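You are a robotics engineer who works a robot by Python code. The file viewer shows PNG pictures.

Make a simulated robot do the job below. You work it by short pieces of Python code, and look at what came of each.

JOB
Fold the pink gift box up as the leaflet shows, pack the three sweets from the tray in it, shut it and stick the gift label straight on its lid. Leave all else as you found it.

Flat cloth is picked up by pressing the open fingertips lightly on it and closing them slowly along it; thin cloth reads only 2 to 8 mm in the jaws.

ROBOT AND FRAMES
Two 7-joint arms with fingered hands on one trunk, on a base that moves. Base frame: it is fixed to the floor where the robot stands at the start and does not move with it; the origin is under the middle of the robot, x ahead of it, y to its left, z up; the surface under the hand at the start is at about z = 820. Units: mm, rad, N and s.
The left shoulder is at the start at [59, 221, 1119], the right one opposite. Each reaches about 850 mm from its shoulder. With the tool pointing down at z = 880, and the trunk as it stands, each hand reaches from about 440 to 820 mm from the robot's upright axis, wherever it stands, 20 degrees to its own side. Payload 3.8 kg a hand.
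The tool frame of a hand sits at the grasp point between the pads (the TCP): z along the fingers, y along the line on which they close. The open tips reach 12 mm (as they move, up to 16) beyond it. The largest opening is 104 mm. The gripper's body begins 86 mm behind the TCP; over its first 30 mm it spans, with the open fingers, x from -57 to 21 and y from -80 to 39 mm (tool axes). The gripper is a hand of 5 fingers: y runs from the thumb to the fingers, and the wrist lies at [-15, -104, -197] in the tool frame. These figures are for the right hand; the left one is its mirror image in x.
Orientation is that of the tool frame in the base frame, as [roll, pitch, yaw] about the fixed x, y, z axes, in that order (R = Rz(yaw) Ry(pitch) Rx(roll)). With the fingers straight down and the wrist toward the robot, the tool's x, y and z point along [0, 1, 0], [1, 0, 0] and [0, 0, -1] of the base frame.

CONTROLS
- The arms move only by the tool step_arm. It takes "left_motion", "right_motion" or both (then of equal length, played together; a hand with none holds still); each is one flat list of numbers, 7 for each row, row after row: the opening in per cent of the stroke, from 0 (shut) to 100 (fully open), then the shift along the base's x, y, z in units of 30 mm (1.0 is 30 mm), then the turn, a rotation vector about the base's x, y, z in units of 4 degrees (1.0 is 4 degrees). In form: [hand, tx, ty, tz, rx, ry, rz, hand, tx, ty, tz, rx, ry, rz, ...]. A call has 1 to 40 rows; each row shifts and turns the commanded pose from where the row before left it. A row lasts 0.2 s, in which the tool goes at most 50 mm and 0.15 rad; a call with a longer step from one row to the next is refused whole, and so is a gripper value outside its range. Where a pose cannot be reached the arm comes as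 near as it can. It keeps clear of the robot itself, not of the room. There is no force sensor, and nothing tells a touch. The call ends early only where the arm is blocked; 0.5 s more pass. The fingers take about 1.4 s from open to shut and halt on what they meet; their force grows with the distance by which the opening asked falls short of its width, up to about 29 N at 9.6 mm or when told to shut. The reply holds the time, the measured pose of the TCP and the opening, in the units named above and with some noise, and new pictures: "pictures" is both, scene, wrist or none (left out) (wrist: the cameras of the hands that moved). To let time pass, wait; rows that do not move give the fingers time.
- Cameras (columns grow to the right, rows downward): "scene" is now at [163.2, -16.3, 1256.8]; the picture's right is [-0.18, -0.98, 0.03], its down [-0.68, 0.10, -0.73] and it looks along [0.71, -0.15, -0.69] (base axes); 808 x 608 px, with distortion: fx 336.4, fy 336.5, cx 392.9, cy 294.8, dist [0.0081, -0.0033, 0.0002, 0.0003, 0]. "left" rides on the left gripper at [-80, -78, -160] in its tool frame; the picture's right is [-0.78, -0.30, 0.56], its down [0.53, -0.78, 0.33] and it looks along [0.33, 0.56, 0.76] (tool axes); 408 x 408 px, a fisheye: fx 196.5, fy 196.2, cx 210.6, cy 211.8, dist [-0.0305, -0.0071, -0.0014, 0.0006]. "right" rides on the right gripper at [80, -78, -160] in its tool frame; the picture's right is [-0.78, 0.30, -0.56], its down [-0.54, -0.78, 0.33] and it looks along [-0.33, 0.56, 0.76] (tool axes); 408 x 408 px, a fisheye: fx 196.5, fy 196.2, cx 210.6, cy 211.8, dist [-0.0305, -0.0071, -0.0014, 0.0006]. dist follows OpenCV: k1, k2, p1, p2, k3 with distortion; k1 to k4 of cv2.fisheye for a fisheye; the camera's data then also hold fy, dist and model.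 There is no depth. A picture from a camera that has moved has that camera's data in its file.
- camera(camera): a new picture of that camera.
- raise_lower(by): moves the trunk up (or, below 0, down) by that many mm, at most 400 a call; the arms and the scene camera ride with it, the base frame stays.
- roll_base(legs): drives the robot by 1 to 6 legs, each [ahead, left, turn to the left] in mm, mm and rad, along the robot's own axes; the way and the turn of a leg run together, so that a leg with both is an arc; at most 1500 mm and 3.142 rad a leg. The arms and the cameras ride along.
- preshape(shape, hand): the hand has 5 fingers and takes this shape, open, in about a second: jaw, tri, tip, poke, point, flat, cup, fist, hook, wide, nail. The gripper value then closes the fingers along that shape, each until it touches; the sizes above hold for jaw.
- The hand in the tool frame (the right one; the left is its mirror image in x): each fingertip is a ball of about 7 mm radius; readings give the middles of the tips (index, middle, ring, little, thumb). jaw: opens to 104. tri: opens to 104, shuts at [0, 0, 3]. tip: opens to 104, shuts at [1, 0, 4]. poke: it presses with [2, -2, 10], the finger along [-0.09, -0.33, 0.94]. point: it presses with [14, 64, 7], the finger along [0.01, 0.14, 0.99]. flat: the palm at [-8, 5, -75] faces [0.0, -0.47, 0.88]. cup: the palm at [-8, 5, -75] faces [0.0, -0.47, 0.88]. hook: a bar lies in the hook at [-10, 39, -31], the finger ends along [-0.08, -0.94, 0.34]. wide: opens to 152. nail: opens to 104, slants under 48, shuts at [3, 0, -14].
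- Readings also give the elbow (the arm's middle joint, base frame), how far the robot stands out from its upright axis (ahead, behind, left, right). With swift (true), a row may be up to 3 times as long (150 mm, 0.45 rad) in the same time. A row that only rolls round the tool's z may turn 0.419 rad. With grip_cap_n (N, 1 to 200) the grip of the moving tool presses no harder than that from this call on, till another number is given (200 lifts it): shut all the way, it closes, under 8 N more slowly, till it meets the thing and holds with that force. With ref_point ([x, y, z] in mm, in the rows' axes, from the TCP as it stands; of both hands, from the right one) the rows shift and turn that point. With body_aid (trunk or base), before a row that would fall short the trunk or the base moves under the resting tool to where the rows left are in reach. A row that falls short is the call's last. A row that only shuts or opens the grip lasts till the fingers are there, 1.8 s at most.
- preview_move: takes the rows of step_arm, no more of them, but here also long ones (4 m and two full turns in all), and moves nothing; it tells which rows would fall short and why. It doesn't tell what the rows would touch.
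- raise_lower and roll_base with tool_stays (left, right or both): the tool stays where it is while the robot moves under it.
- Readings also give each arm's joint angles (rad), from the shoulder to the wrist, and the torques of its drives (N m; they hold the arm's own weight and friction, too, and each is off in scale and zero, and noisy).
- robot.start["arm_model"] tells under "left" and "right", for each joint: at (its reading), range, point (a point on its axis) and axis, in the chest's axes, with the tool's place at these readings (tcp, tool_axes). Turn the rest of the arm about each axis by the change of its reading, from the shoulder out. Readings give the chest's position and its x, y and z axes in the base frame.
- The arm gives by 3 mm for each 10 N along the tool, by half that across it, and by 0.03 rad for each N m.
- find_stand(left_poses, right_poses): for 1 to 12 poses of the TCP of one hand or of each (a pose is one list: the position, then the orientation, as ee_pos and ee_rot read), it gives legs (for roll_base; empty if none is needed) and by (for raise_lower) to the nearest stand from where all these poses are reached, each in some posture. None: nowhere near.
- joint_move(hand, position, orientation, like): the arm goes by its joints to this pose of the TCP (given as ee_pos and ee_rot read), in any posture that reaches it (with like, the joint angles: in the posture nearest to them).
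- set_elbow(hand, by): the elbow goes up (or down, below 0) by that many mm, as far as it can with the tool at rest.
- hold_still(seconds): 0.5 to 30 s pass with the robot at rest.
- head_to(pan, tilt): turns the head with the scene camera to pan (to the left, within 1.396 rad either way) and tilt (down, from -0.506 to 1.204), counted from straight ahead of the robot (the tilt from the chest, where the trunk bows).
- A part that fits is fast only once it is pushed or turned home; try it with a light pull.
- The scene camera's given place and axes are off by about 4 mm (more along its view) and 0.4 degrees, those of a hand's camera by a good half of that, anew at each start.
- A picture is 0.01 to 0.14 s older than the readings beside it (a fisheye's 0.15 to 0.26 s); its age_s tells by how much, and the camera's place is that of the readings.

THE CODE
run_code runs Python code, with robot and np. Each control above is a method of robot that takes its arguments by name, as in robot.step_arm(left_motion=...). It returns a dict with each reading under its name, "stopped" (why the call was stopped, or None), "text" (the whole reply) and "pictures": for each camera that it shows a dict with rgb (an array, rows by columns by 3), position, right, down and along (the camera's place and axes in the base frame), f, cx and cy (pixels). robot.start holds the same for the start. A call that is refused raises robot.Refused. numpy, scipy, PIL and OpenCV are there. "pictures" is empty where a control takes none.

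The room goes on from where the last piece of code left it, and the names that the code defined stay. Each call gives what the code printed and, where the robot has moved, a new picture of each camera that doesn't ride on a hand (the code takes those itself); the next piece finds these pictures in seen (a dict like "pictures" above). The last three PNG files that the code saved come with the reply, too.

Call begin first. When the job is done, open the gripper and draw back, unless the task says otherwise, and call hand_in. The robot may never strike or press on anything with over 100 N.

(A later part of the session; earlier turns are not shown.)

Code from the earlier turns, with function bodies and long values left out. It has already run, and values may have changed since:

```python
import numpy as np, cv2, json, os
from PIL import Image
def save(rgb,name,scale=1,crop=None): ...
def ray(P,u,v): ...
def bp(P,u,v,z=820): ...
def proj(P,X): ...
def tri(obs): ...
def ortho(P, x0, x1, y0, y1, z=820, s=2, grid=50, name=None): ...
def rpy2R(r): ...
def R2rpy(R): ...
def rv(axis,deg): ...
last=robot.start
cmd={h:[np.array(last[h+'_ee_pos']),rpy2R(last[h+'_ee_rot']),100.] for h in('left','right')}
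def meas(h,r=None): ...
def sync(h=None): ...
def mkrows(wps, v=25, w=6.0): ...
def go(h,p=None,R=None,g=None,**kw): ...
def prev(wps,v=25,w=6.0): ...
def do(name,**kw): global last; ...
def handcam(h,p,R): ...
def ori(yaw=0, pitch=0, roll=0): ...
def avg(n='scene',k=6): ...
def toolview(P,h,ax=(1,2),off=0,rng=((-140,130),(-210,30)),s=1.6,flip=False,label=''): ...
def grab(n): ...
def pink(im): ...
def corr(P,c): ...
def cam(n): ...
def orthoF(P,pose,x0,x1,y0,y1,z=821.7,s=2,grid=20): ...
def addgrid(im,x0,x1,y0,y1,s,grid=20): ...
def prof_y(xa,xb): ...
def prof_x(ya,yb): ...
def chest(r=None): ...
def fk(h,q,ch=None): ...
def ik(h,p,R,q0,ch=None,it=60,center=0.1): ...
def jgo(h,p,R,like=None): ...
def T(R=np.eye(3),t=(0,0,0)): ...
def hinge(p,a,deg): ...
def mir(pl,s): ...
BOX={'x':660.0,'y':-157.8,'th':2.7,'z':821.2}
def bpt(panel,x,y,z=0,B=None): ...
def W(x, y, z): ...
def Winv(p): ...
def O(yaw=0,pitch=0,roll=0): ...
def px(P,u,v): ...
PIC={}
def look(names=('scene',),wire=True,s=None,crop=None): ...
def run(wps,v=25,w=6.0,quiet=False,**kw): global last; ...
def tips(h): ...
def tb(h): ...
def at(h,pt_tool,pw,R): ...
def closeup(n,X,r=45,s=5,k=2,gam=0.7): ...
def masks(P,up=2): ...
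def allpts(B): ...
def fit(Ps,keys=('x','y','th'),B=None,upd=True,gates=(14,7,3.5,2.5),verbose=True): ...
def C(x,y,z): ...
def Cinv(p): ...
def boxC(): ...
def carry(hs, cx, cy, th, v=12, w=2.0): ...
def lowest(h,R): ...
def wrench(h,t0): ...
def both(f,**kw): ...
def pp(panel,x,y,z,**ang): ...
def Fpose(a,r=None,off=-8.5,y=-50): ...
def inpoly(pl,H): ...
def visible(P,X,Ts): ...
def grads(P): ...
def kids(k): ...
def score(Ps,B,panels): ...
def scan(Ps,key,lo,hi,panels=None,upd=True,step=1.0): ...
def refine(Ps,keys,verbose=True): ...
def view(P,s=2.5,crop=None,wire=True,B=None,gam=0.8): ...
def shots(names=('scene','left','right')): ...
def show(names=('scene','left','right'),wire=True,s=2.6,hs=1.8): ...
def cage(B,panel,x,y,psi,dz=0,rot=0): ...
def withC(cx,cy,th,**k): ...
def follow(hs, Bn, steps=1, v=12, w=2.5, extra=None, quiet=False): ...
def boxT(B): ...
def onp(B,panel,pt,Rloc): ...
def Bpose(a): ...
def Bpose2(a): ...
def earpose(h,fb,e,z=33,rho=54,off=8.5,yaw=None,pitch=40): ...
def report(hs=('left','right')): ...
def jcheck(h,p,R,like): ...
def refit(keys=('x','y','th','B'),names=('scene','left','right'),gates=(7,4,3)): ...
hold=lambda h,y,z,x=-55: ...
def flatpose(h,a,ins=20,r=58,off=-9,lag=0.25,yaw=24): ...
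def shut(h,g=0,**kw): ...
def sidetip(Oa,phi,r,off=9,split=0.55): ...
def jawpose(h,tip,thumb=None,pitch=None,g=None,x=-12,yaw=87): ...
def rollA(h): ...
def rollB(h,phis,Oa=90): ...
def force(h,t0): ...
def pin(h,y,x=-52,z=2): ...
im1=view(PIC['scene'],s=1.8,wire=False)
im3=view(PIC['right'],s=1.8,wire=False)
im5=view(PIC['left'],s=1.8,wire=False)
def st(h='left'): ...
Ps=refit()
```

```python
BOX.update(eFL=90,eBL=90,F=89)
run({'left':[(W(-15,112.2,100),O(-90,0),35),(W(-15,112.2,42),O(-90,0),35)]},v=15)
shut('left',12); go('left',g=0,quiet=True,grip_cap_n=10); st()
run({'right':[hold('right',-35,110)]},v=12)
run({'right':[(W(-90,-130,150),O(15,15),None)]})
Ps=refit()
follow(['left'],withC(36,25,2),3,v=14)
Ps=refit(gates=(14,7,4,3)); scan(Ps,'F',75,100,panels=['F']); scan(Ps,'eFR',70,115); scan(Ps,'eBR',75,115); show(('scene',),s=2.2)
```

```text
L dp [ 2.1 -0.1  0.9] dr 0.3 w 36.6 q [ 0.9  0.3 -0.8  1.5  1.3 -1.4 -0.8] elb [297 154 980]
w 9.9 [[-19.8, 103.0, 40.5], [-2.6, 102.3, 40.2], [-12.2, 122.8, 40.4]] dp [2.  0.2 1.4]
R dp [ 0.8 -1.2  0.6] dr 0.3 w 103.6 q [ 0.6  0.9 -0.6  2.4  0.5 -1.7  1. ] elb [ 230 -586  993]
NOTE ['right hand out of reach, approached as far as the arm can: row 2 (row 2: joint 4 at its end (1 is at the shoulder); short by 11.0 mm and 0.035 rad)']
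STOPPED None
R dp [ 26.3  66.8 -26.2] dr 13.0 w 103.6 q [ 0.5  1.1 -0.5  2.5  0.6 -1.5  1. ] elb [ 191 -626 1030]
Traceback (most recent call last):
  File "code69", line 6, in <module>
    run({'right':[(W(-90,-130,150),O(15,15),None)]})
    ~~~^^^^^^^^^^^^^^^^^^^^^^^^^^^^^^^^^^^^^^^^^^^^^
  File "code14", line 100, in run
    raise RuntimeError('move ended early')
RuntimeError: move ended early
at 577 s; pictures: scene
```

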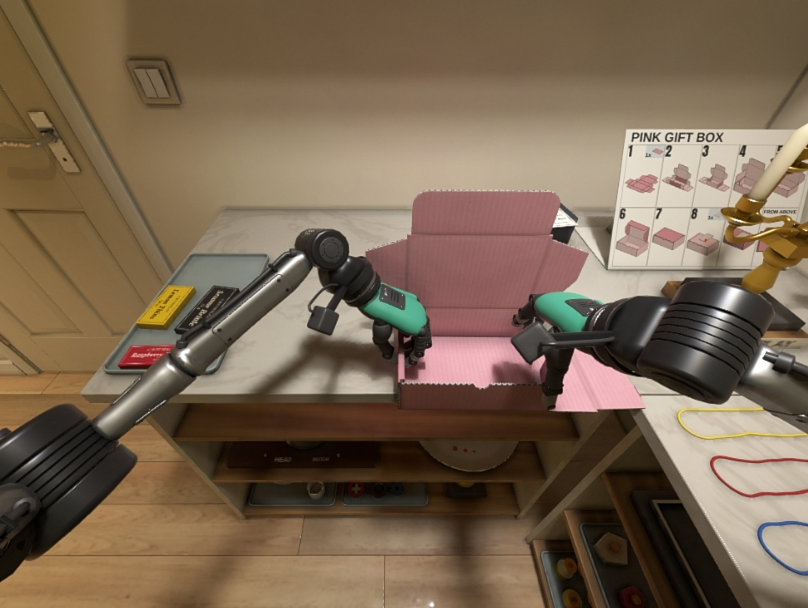

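```python
r=do('roll_base',legs=[[-80,0,0]],tool_stays='both'); sync()
Ps=refit()
follow(['left'],withC(36,25,2),3,v=14)
Ps=refit(gates=(14,7,4,3)); scan(Ps,'F',75,100,panels=['F']); scan(Ps,'eFR',70,115); scan(Ps,'eBR',75,115); show(s=2.2)
```

```text
fit {'x': '546.2±0.7', 'y': '-264.3±0.3', 'th': '2.2±0.2', 'B': '89.4±0.2'} n [113, 78, 112] rms 0.8
C (array([  49.3, -101.1]), -0.5)
L dp [-0.1 -1.   1. ] dr 0.2 w 10.6 q [ 1.   0.5 -0.7  1.3  1.4 -1.5 -1. ] elb [213 190 997]
fit {'x': '526.5±0.6', 'y': '-140.0±0.3', 'th': '4.5±0.2', 'B': '88.7±0.2'} n [146, 62, 118] rms 0.79
C (array([35.5, 24.1]), 1.8)
F [(88.0, 92.0), (100.0, 25.1)]
eFR [(84.0, 64.4), (80.0, 64.1), (90.0, 48.9)]
eBR [(96.0, 79.6), (91.0, 77.2)]
at 582 s; pictures: scene, a.png, b.png
```

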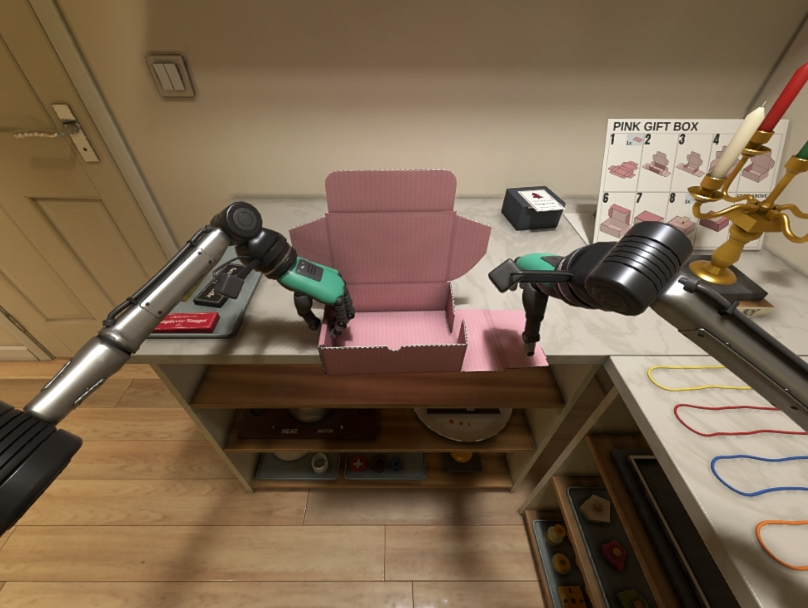

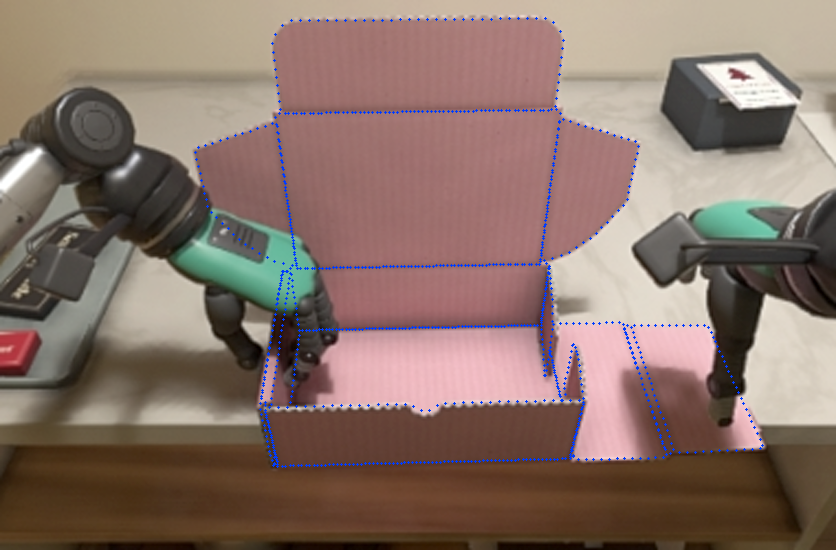

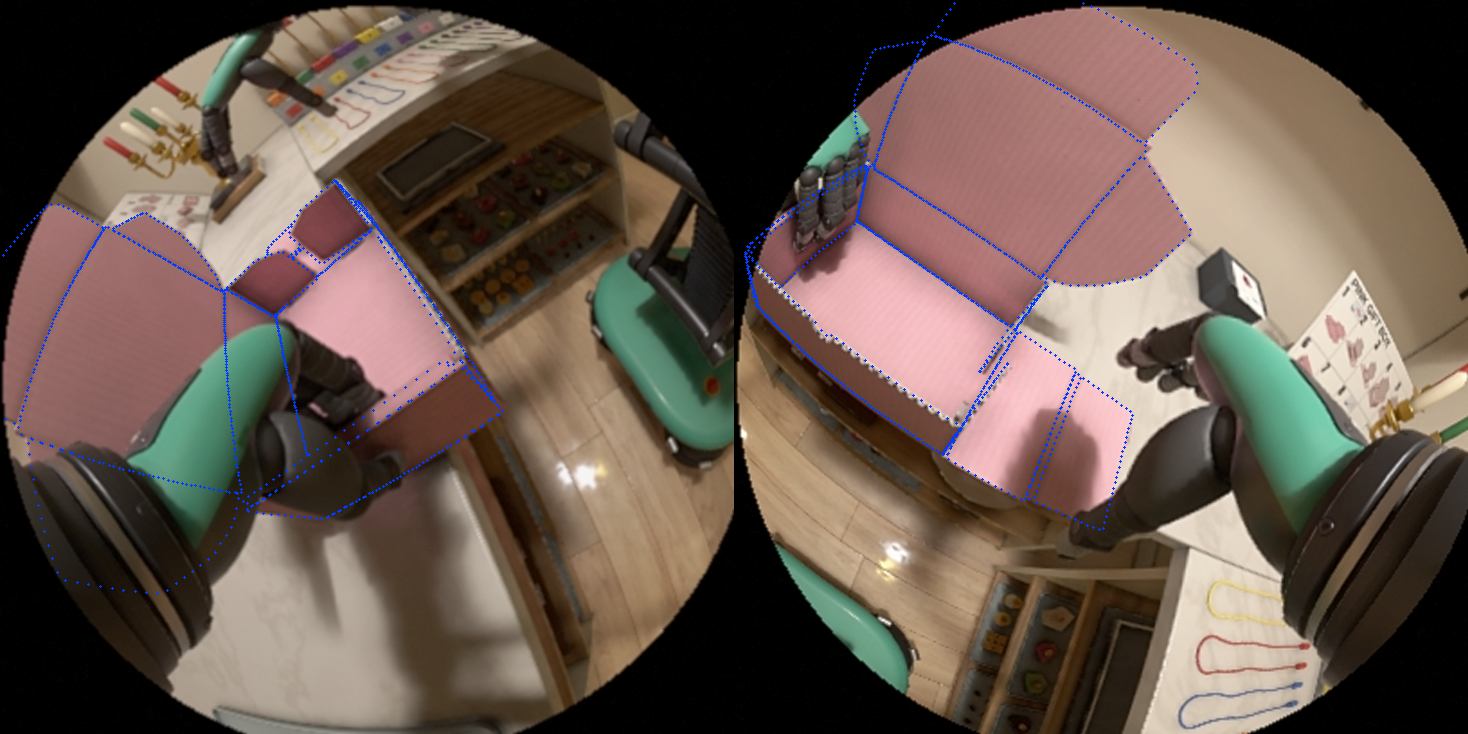

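```python
BOX['eFR']=83
go('left',g=15,quiet=True);go('left',g=40,quiet=True)
run({'left':[(W(-15,112,115),O(-90,0),None),(W(-50,80,130),O(-30,4),70),hold('left',28,115,-52)[:2]+(100,)],'right':[(W(-90,-260,130),O(15,15),None)]*3})
do('preshape',shape='flat',hand='right'); cmd['right'][2]=100
pin('left',28)
wp={'right':[flatpose('right',0,ins=-25,off=70,yaw=26),flatpose('right',0,ins=-22,off=-15)]}
r=prev(wp); run(wp,v=15)
Ps=refit()
run({'right':[flatpose('right',0,ins=15,off=-15)]},v=8)
print(np.array([Cinv(t) for t in tips('right')]).round())
Ps=shots(); show(('scene',),s=2.2)
```

```text
L dp [ 0.7 -0.5  1.6] dr 0.4 w 103.6 q [ 0.9  0.3 -0.9  2.   0.2 -1.8  0.9] elb [212 137 970]
R dp [ 1.7 -0.5 -0.8] dr 0.4 w 103.6 q [ 0.2  1.6 -0.2  2.3  0.9 -0.6  0.8] elb [  65 -671 1170]
pin [9.9 9.7] free err [ 0.2 -1.2 -0.1] dp [-0.4 -0.6  4.9] F [-1.4  0.3  6.7]
every row is in reach
right fingertips at the last pose, as now bent (base frame): [[423.0, -308.0, 801.0], [445.0, -321.0, 805.0], [447.0, -345.0, 806.0], [434.0, -376.0, 803.0], [371.0, -304.0, 808.0]]
R dp [ 0.2 -0.7 -0.8] dr 0.1 w 0.0 q [ 0.3  1.4 -1.1  2.1 -1.  -0.5  2.1] elb [  62 -658 1078]
fit {'x': '524.6±0.5', 'y': '-139.4±0.3', 'th': '4.7±0.1', 'B': '88.6±0.2'} n [227, 79, 145] rms 0.79
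C (array([33.6, 24.8]), 2.0)
R dp [-0.  -2.1  0.1] dr 0.1 w 0.0 q [ 0.4  1.3 -1.1  2.1 -0.9 -0.4  2. ] elb [  73 -653 1063]
[[ -42. -139.  -17.]
 [ -20. -154.  -14.]
 [ -19. -178.  -12.]
 [ -34. -208.  -16.]
 [ -94. -131.  -11.]]
at 602 s; pictures: scene, a.png
```

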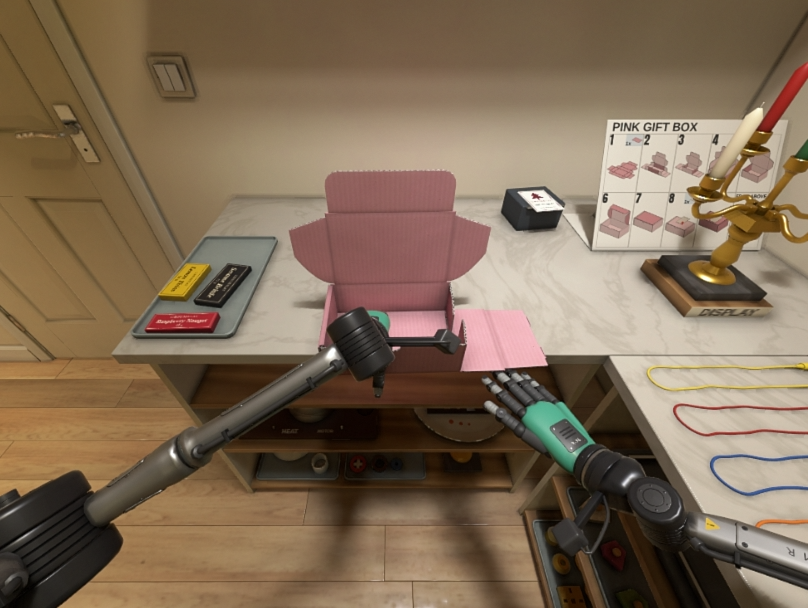

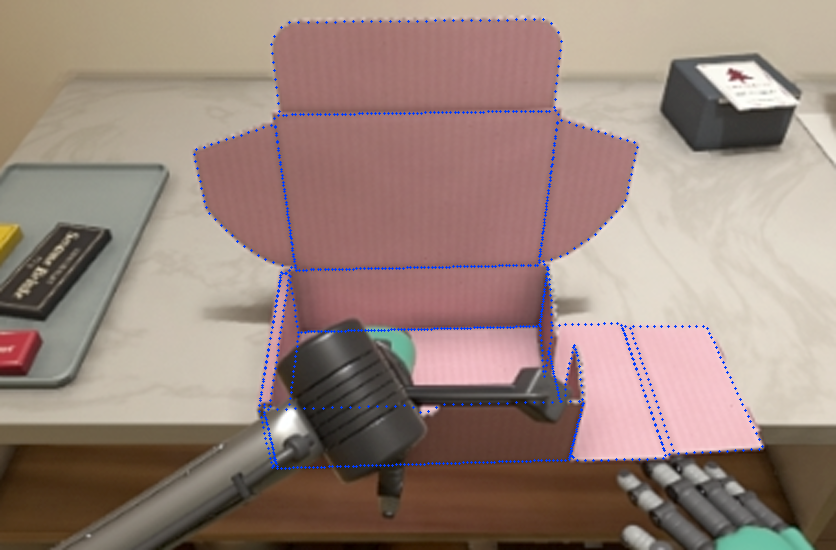

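```python
wp1=[flatpose('right',0,ins=16,off=-11)]+[flatpose('right',a,ins=16) for a in (5,12,20,28,36,45)]
wp2=[flatpose('right',a,ins=18) for a in (53,61,69,77,85,89)]
r=prev({'right':wp1+wp2})
run({'right':wp1},v=8,w=4); BOX['OR']=43
Ps=refit(keys=('x','y','th','B','OR')); im1=view(PIC['scene'],s=1.8)
if BOX['OR']>33:
    run({'right':[flatpose('right',a,ins=18) for a in (53,61,69,77,85,89)]},v=8,w=4); BOX['OR']=87
    Ps=refit(keys=('x','y','th','B','OR'))
show(('left','right')); Image.fromarray(np.hstack([im1,view(PIC['scene'],s=1.8)])).save('a.png')
```

```text
every row is in reach
right fingertips at the last pose, as now bent (base frame): [[459.0, -270.0, 862.0], [479.0, -271.0, 878.0], [480.0, -279.0, 900.0], [466.0, -295.0, 926.0], [406.0, -265.0, 857.0]]
R dp [-0.6 -1.2 -2.6] dr 0.4 w 0.0 q [ 0.7  1.3 -1.2  2.4 -0.1 -0.9  0.8] elb [  89 -656 1080]
fit {'x': '524.7±0.5', 'y': '-139.6±0.2', 'th': '4.9±0.1', 'B': '88.0±0.2', 'OR': '47.5±0.2'} n [239, 70, 151] rms 0.75
C (array([33.7, 24.5]), 2.2)
R dp [ 0.2 -3.1 -1.3] dr 0.2 w 0.0 q [ 0.8  1.  -1.3  2.4 -0.1 -1.6  0.2] elb [ 161 -598 1020]
fit {'x': '525.3±0.6', 'y': '-138.3±0.2', 'th': '4.6±0.1', 'B': '88.3±0.2', 'OR': '90.6±0.2'} n [193, 37, 35] rms 0.66
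C (array([34.3, 25.8]), 1.9)
at 613 s; pictures: scene, b.png, a.png
```

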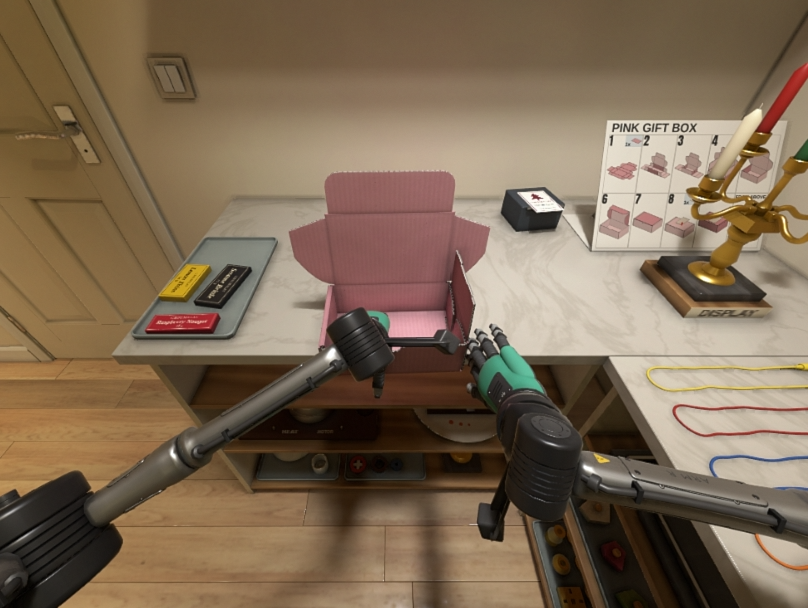

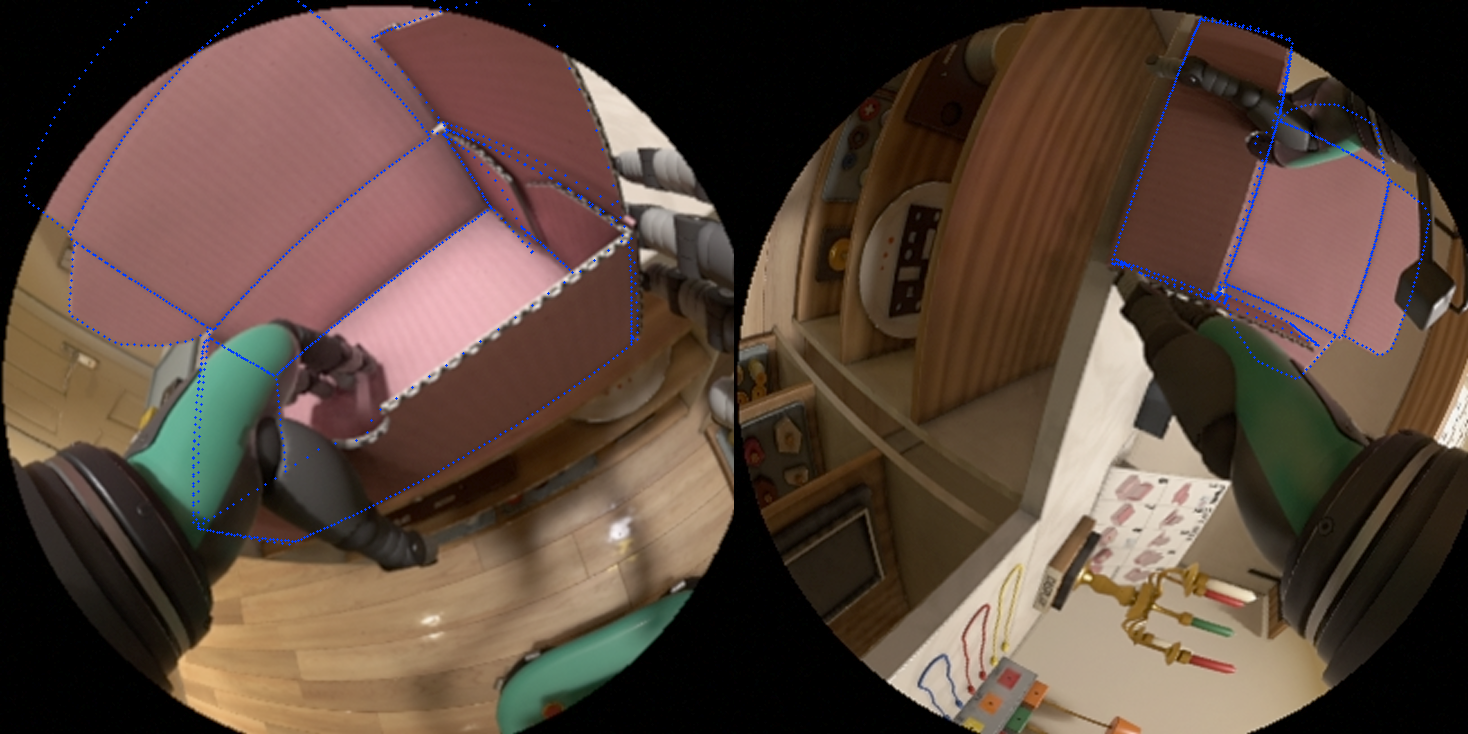

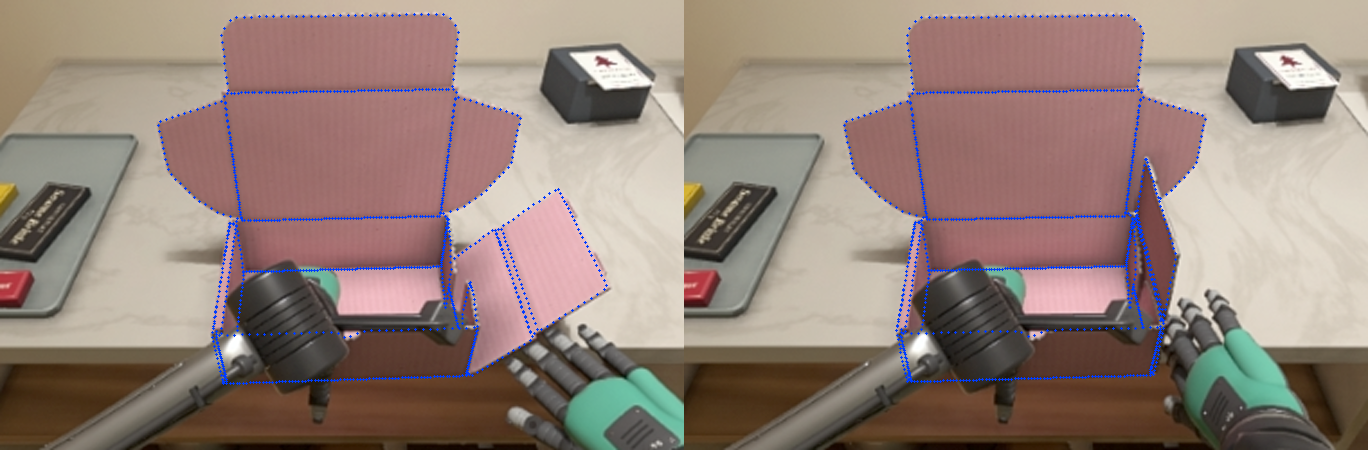

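```python
run({'right':[flatpose('right',a,ins=18) for a in (80,70)]},v=10,w=4)
go('right',cmd['right'][0]+W(0,-110,15)-W(0,0,0),v=12)
go('right',W(-20,-320,130),O(60,25),v=20)
do('preshape',shape='jaw',hand='right'); cmd['right'][2]=100
go('left',cmd['left'][0]+[0,0,14],v=8,quiet=True)
r=do('roll_base',legs=[[70,0,0]],tool_stays='both'); sync()
go('right',W(-15,-290,150),O(80,30),50,v=20)
BOX['OR']=58; Ps=refit(keys=('x','y','th','B','OR')); scan(Ps,'F',75,100,panels=['F'])
pin('left',33)
r=prev({'right':rollA('right')+rollB('right',range(45,181,15))},v=25,w=8)
show(('left',))
```

```text
R dp [ 0.2 -1.7 -0.6] dr 0.5 w 0.0 q [ 0.8  1.1 -1.3  2.4 -0.1 -1.3  0.5] elb [ 128 -629 1047]
R dp [ 1.  -2.5 -2.3] dr 0.3 w 0.0 q [ 0.7  1.6 -1.2  2.4  0.  -1.   0.6] elb [  61 -672 1145]
R dp [ 1.6 -1.1 -0.9] dr 0.3 w 0.0 q [ 1.   1.2 -0.9  1.4  2.3 -1.1 -1.3] elb [ 139 -644 1092]
R dp [-2.   1.1  0.7] dr 0.3 w 54.9 q [ 0.9  1.2 -0.8  1.5  2.5 -1.3 -1.5] elb [ 201 -642 1095]
fit {'x': '526.8±0.4', 'y': '-138.8±0.2', 'th': '5.1±0.1', 'B': '88.8±0.1', 'OR': '55.2±0.2'} n [228, 62, 155] rms 0.82
C (array([35.8, 25.3]), 2.4)
F [(88.0, 55.1)]
pin [ 9.5 10. ] free err [-1.3 -1.7 -1.3] dp [-1.9 -2.3  4.2] F [-0.4 -1.   7.8]
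every row is in reach
right fingertips at the last pose, as now bent (base frame): [[515.0, -219.0, 839.0], [532.0, -219.0, 839.0], [548.0, -216.0, 843.0], [563.0, -212.0, 854.0], [523.0, -285.0, 851.0]]
at 630 s; pictures: scene, b.png
```

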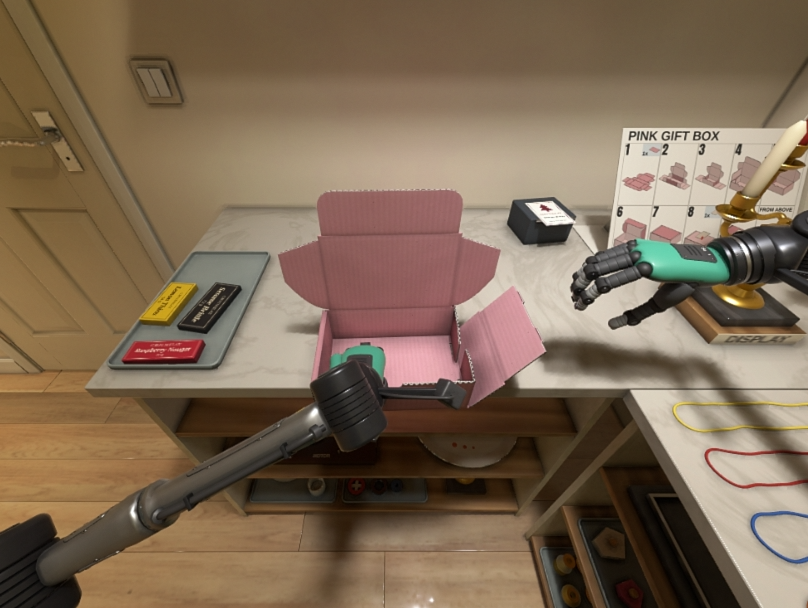

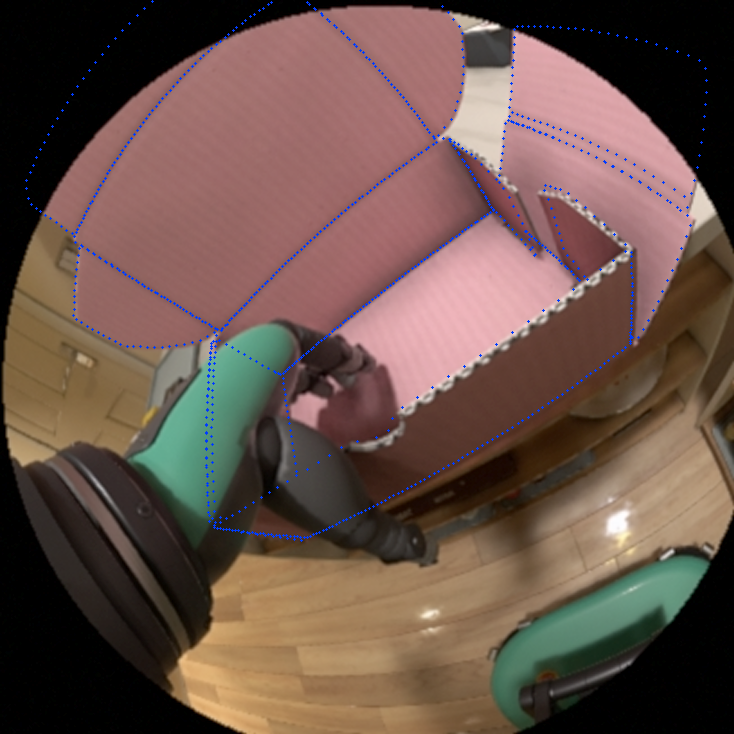

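```python
A=rollA('right'); p,R,g=jawpose('right',sidetip(46,0,55),pitch=45,g=45)
run({'right':[(p+W(0,-15,3)-W(0,0,0),R,g)]},v=20)
run({'right':A},v=8,w=4)
BOX.update(OR=89,bR=18,IR=15)
Ps=refit(keys=('x','y','th','B')); im1=view(PIC['scene'],s=1.8)
run({'right':rollB('right',(45,52,60,68,75,82,90,97,105,112,120))},v=8,w=4)
BOX.update(OR=90,bR=66,IR=54); st('right')
Ps=shots(); Image.fromarray(np.hstack([im1,view(PIC['scene'],s=1.8)])).save('a.png'); show(('left',))
```

```text
R dp [-4.6 -0.1  1.7] dr 0.1 w 47.7 q [ 0.8  1.  -0.7  1.1  2.6 -1.5 -1.7] elb [ 234 -601 1029]
R dp [-3.4 -0.5 -0.4] dr 0.5 w 64.7 q [ 0.7  0.9 -0.7  1.5  2.5 -1.2 -1.6] elb [ 238 -580 1003]
fit {'x': '526.2±0.4', 'y': '-138.7±0.2', 'th': '4.9±0.1', 'B': '88.7±0.1'} n [204, 39, 91] rms 0.85
C (array([35.3, 25.4]), 2.2)
R dp [-2.1 -2.1  1.2] dr 0.3 w 45.9 q [ 1.   0.9 -0.9  1.7  1.9 -1.1 -1.1] elb [ 267 -575 1035]
w 45.9 [[-20.7, -68.7, 59.6], [-3.1, -67.0, 61.7], [-17.8, -125.1, 46.6]] dp [-2.1 -2.1  1.2]
at 646 s; pictures: scene, a.png, b.png
```

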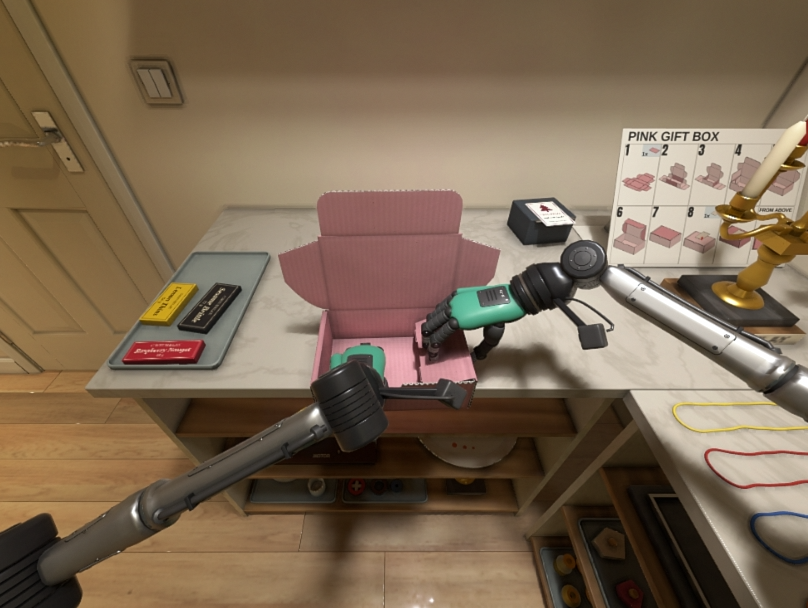

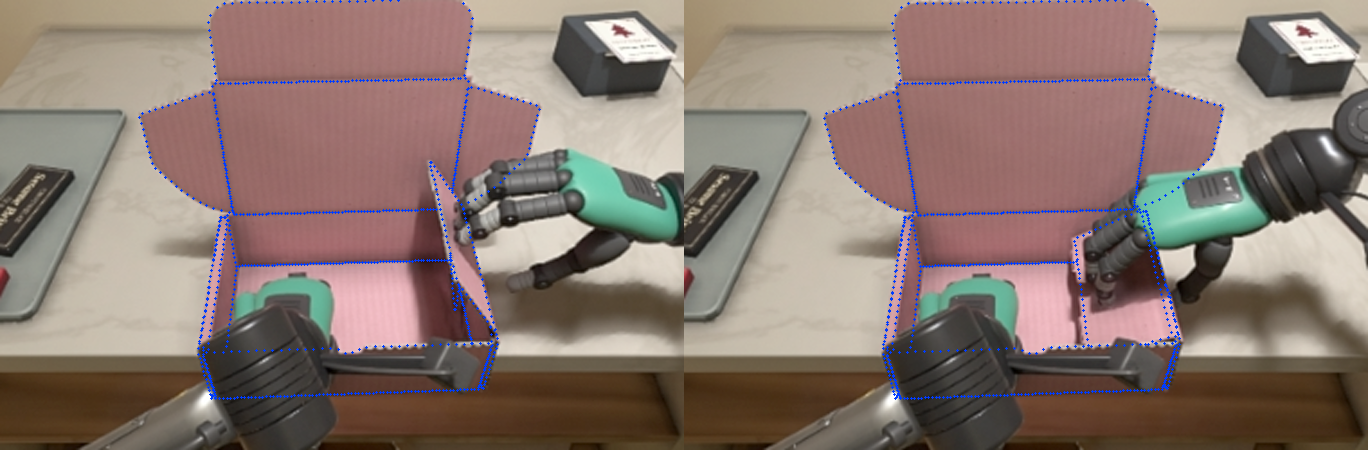

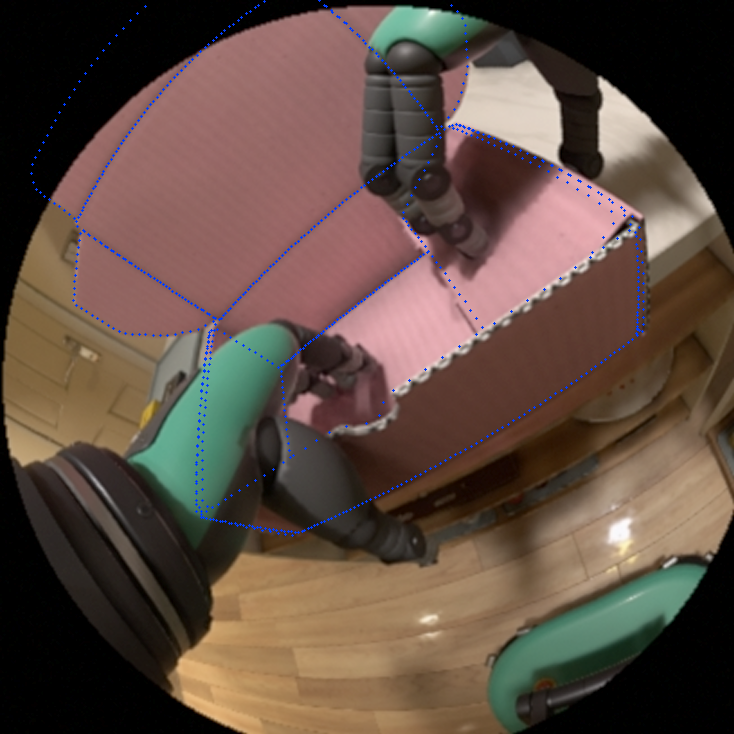

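```python
cr=np.array([2,2.,0])
run({'right':[(p+cr,R,g) for p,R,g in rollB('right',(128,135,142,150,157,163))]},v=8,w=4,grip_cap_n=22); st('right')
R=cmd['right'][1]; z=Winv(cmd['right'][0])[2]; x=Winv(cmd['right'][0])[0]; y0=Winv(cmd['right'][0])[1]
for f,g in [(0.25,18),(0.5,12),(0.8,6),(1,3)]:
    go('right',W(x,y0+(-110.-y0)*f,z+2.5*f),R,g,quiet=True); st('right')
go('right',g=0,quiet=True,grip_cap_n=26); do('hold_still',seconds=0.6); st('right')
Ps=shots(); show(('left',),wire=False)
```

```text
R dp [-3.4 -3.2  1.5] dr 0.2 w 28.2 q [ 1.1  0.8 -1.1  1.7  1.6 -1.2 -0.8] elb [ 304 -554 1049]
w 28.2 [[-18.8, -88.7, 30.8], [-1.3, -87.7, 31.4], [-15.6, -124.1, 35.4]] dp [-3.4 -3.2  1.5]
w 23.7 [[-18.2, -89.0, 32.5], [-0.5, -88.6, 32.6], [-14.0, -122.4, 37.4]] dp [-1.8 -0.8  2.1]
w 22.7 [[-17.8, -91.2, 33.8], [-1.7, -89.4, 33.2], [-15.1, -123.2, 38.0]] dp [-3.1  0.   2.1]
w 22.7 [[-18.3, -92.7, 33.6], [-2.2, -90.9, 33.1], [-14.8, -124.5, 37.1]] dp [-3.6  0.6  1.1]
w 22.2 [[-18.2, -90.2, 32.6], [-2.1, -89.4, 32.7], [-14.0, -122.5, 36.5]] dp [-3.1  2.3 -0.1]
w 18.6 [[-17.7, -95.9, 32.9], [-1.4, -96.3, 34.3], [-12.5, -124.3, 36.9]] dp [-1.5 -0.2  0.2]
at 656 s; pictures: scene, b.png
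```

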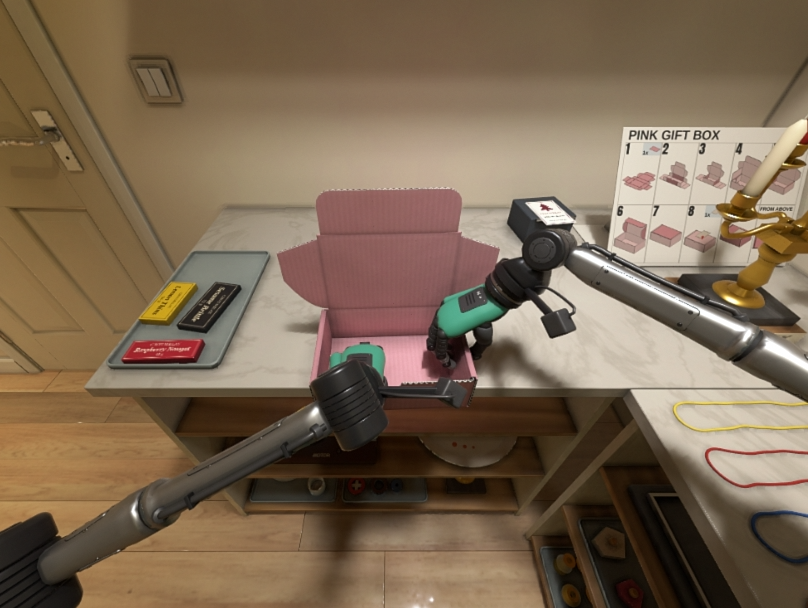

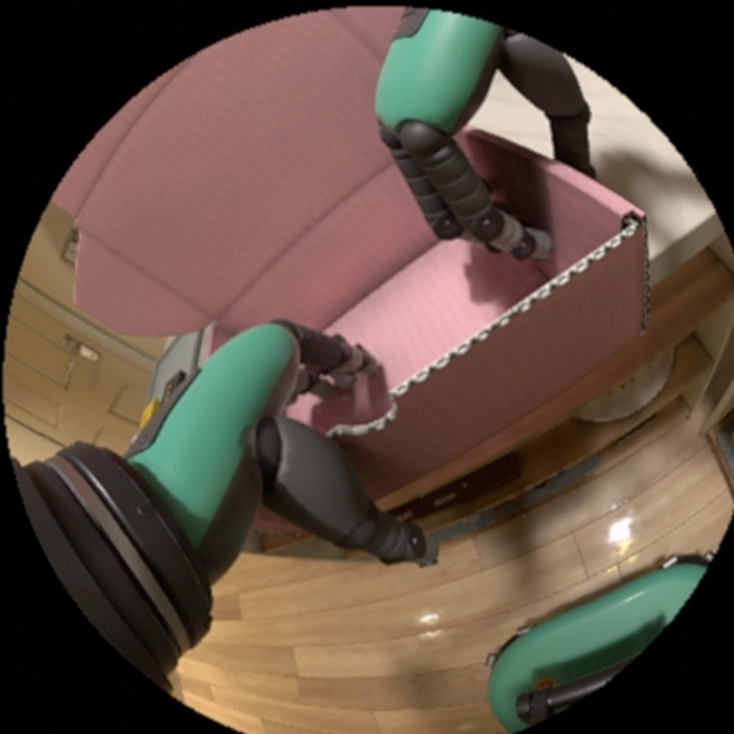

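```python
for i in range(4):
    go('right',cmd['right'][0]+W(0,-0.7,0.7)-W(0,0,0),g=0,quiet=True,grip_cap_n=29); do('hold_still',seconds=0.8); st('right')
    if last['right_gripper_width']<10.5: break
```

```text
w 10.6 [[-17.4, -101.3, 34.5], [-2.7, -100.7, 36.0], [-12.3, -119.8, 38.3]] dp [-1.9  0.1  0.9]
w 10.3 [[-17.2, -101.5, 34.8], [-1.6, -101.4, 36.4], [-12.0, -119.9, 38.6]] dp [-1.7  0.7  0.5]
at 661 s; pictures: scene
```

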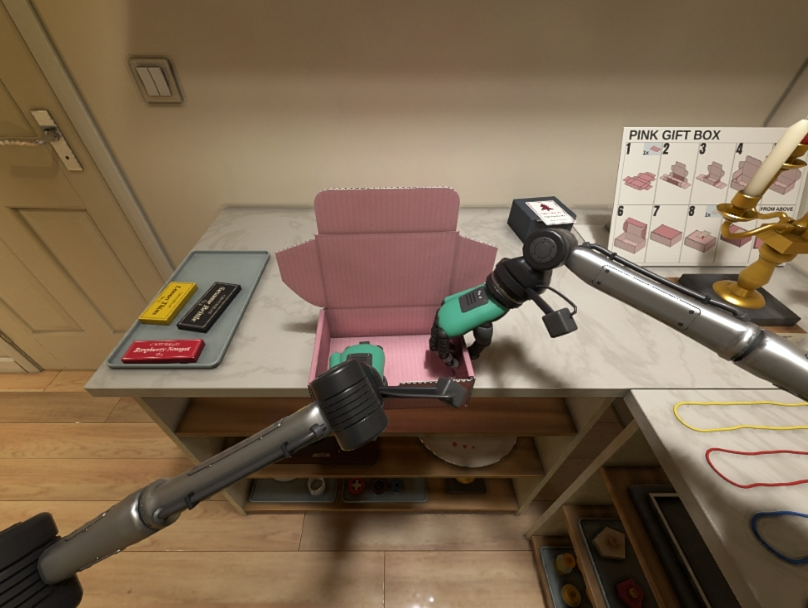

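```python
for i in range(3):
    go('right',cmd['right'][0]+[0,0,-2.7],quiet=True); st('right')
go('right',g=18,quiet=True); go('right',g=26,quiet=True); go('right',g=40,quiet=True)
go('right',cmd['right'][0]+W(0,-10,100)-W(0,0,0),O(87,0),v=15)
BOX.update(OR=90,bR=90,IR=90,eFR=90,eBR=90)
do('hold_still',seconds=1)
im2=closeup('left',W(0,-110,30),r=68,s=4)[:540]
run({'left':[hold('left',33,120,-52)]},v=12)
run({'left':[(W(-20,150,170),O(-55,0),60)],'right':[(W(-20,-150,170),O(55,0),60)]})
Ps=refit(); scan(Ps,'F',75,100,panels=['F']); show(('left','right'),wire=False); Image.fromarray(np.hstack([closeup('scene',W(0,0,30),r=90,s=3),im2])).save('a.png')
```

```text
w 8.4 [[-17.2, -101.2, 34.6], [-1.3, -101.2, 36.0], [-12.3, -120.4, 37.9]] dp [-1.8  1.   3. ]
w 8.4 [[-17.2, -101.1, 34.3], [-1.3, -101.1, 35.8], [-12.3, -120.3, 37.6]] dp [-1.8  1.1  5.4]
w 8.4 [[-17.0, -101.0, 34.1], [-1.1, -101.1, 35.6], [-12.1, -120.2, 37.4]] dp [-1.6  1.2  7.9]
R dp [-2.4  1.   0. ] dr 0.3 w 40.5 q [ 1.2  0.9 -1.   1.7  1.8 -1.4 -0.8] elb [ 296 -573 1080]
L dp [ 0.1 -3.5  0.1] dr 0.3 w 97.5 q [ 0.8  0.3 -0.9  2.2  0.2 -1.9  1. ] elb [256 148 946]
L dp [-1.  -0.9  0.4] dr 0.2 w 63.6 q [ 0.8  0.7 -0.4  2.1  1.2 -1.6 -0.1] elb [222 262 999]
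R dp [-2.6 -0.2  0.1] dr 0.3 w 60.9 q [ 1.2  1.1 -1.   2.   1.6 -1.2 -0.2] elb [ 256 -617 1101]
fit {'x': '529.1±0.5', 'y': '-135.8±0.2', 'th': '5.3±0.1', 'B': '88.7±0.1'} n [164, 106, 173] rms 0.97
C (array([38.3, 28.1]), 2.6)
F [(88.0, 74.8)]
at 677 s; pictures: scene, b.png, a.png
```

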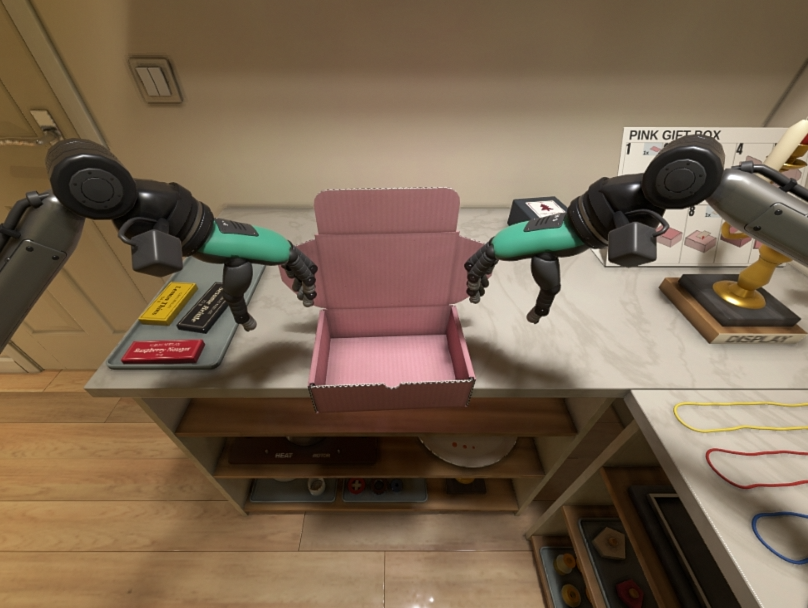

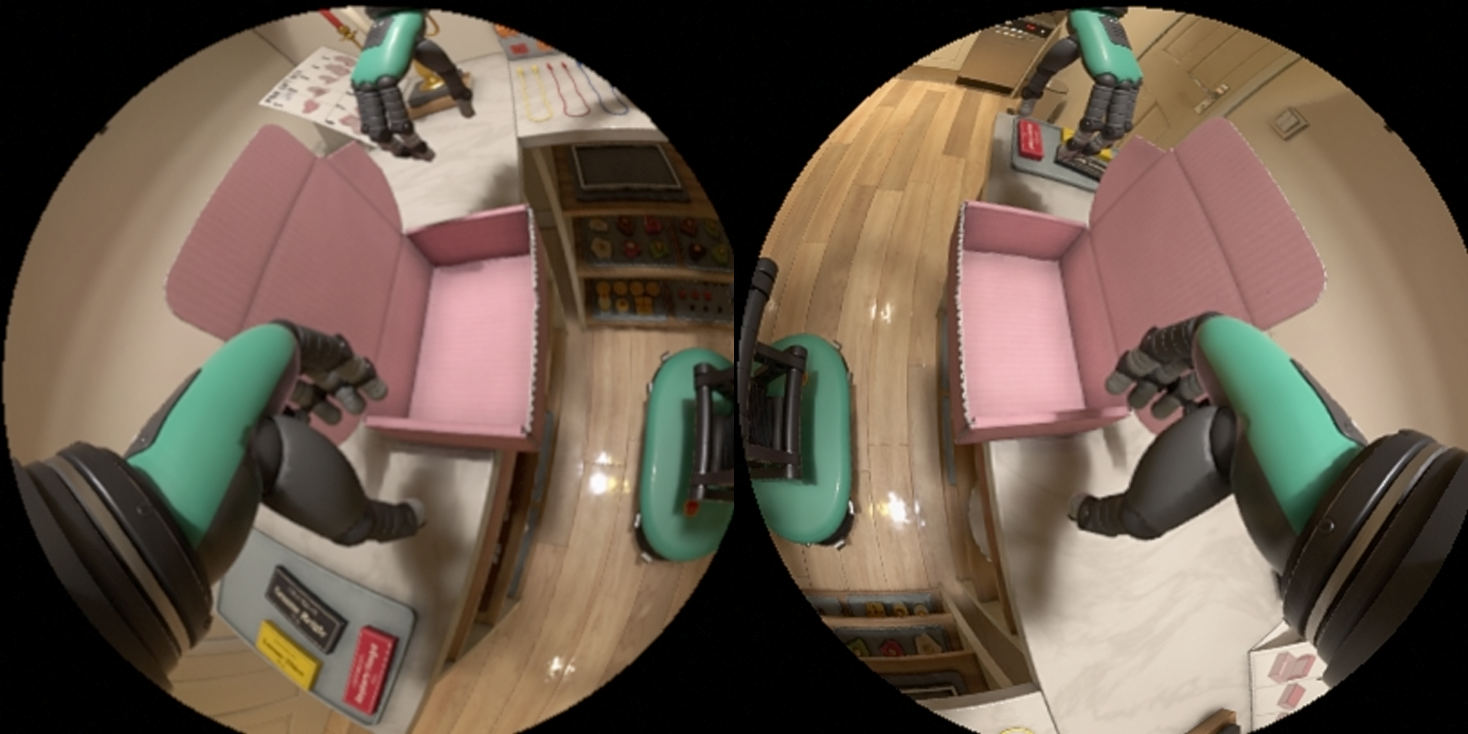

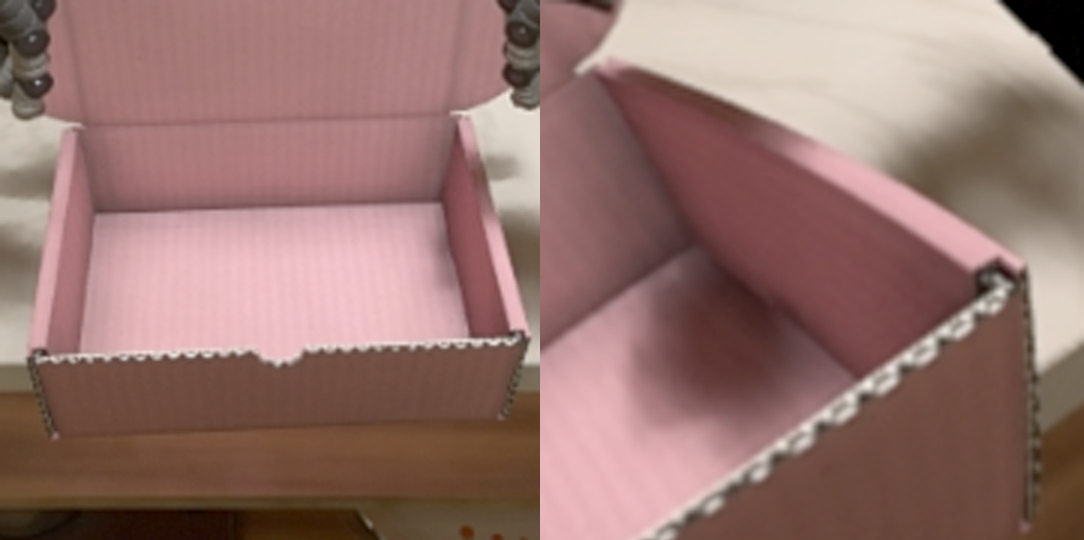

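```python
go('left',C(90,330,110),O(-20,5),100)
SW=[]
do('hold_still',seconds=0.5); SW.append(avg('left',3))
go('left',C(60,480,110),O(-10,5)); do('hold_still',seconds=0.5); SW.append(avg('left',3))
go('left',C(110,560,90),O(-10,10)); do('hold_still',seconds=0.5); SW.append(avg('left',3))
go('left',C(30,200,180),O(-30,10))
r=do('head_to',pan=0.0,tilt=0.6); SW.append(avg('scene',4))
CP=[492.2,-165.7,np.radians(2.7)]
ims=[addgrid(orthoF(P,CP,20,260,330,590,z=843,s=2.6),20,260,330,590,2.6) for P in SW]
Image.fromarray(np.vstack([np.hstack(ims[:2]),np.hstack(ims[2:])])).save('a.png')
print([Cinv(P['position']).round() for P in SW])
```

```text
L dp [-1.1 -0.9  0.2] dr 0.1 w 101.5 q [ 0.5  0.9 -0.2  1.9  1.  -1.3  0.1] elb [159 293 995]
L dp [-1.  -1.7  0.6] dr 0.3 w 101.5 q [ 0.2  1.   0.2  1.8  1.1 -1.2 -0.1] elb [  96  319 1018]
L dp [-1.3 -1.  -0.6] dr 0.1 w 101.5 q [ 0.4  1.   0.1  1.4  1.2 -1.1 -0.4] elb [ 136  316 1018]
L dp [ 0.2 -1.  -0.5] dr 0.4 w 101.5 q [ 0.6  0.8 -0.3  2.2  0.9 -1.4  0.3] elb [183 284 998]
[array([-20., 278., 259.]), array([-41., 410., 259.]), array([ -3., 493., 231.]), array([-306.,   25.,  478.])]
at 689 s; pictures: scene, a.png
```

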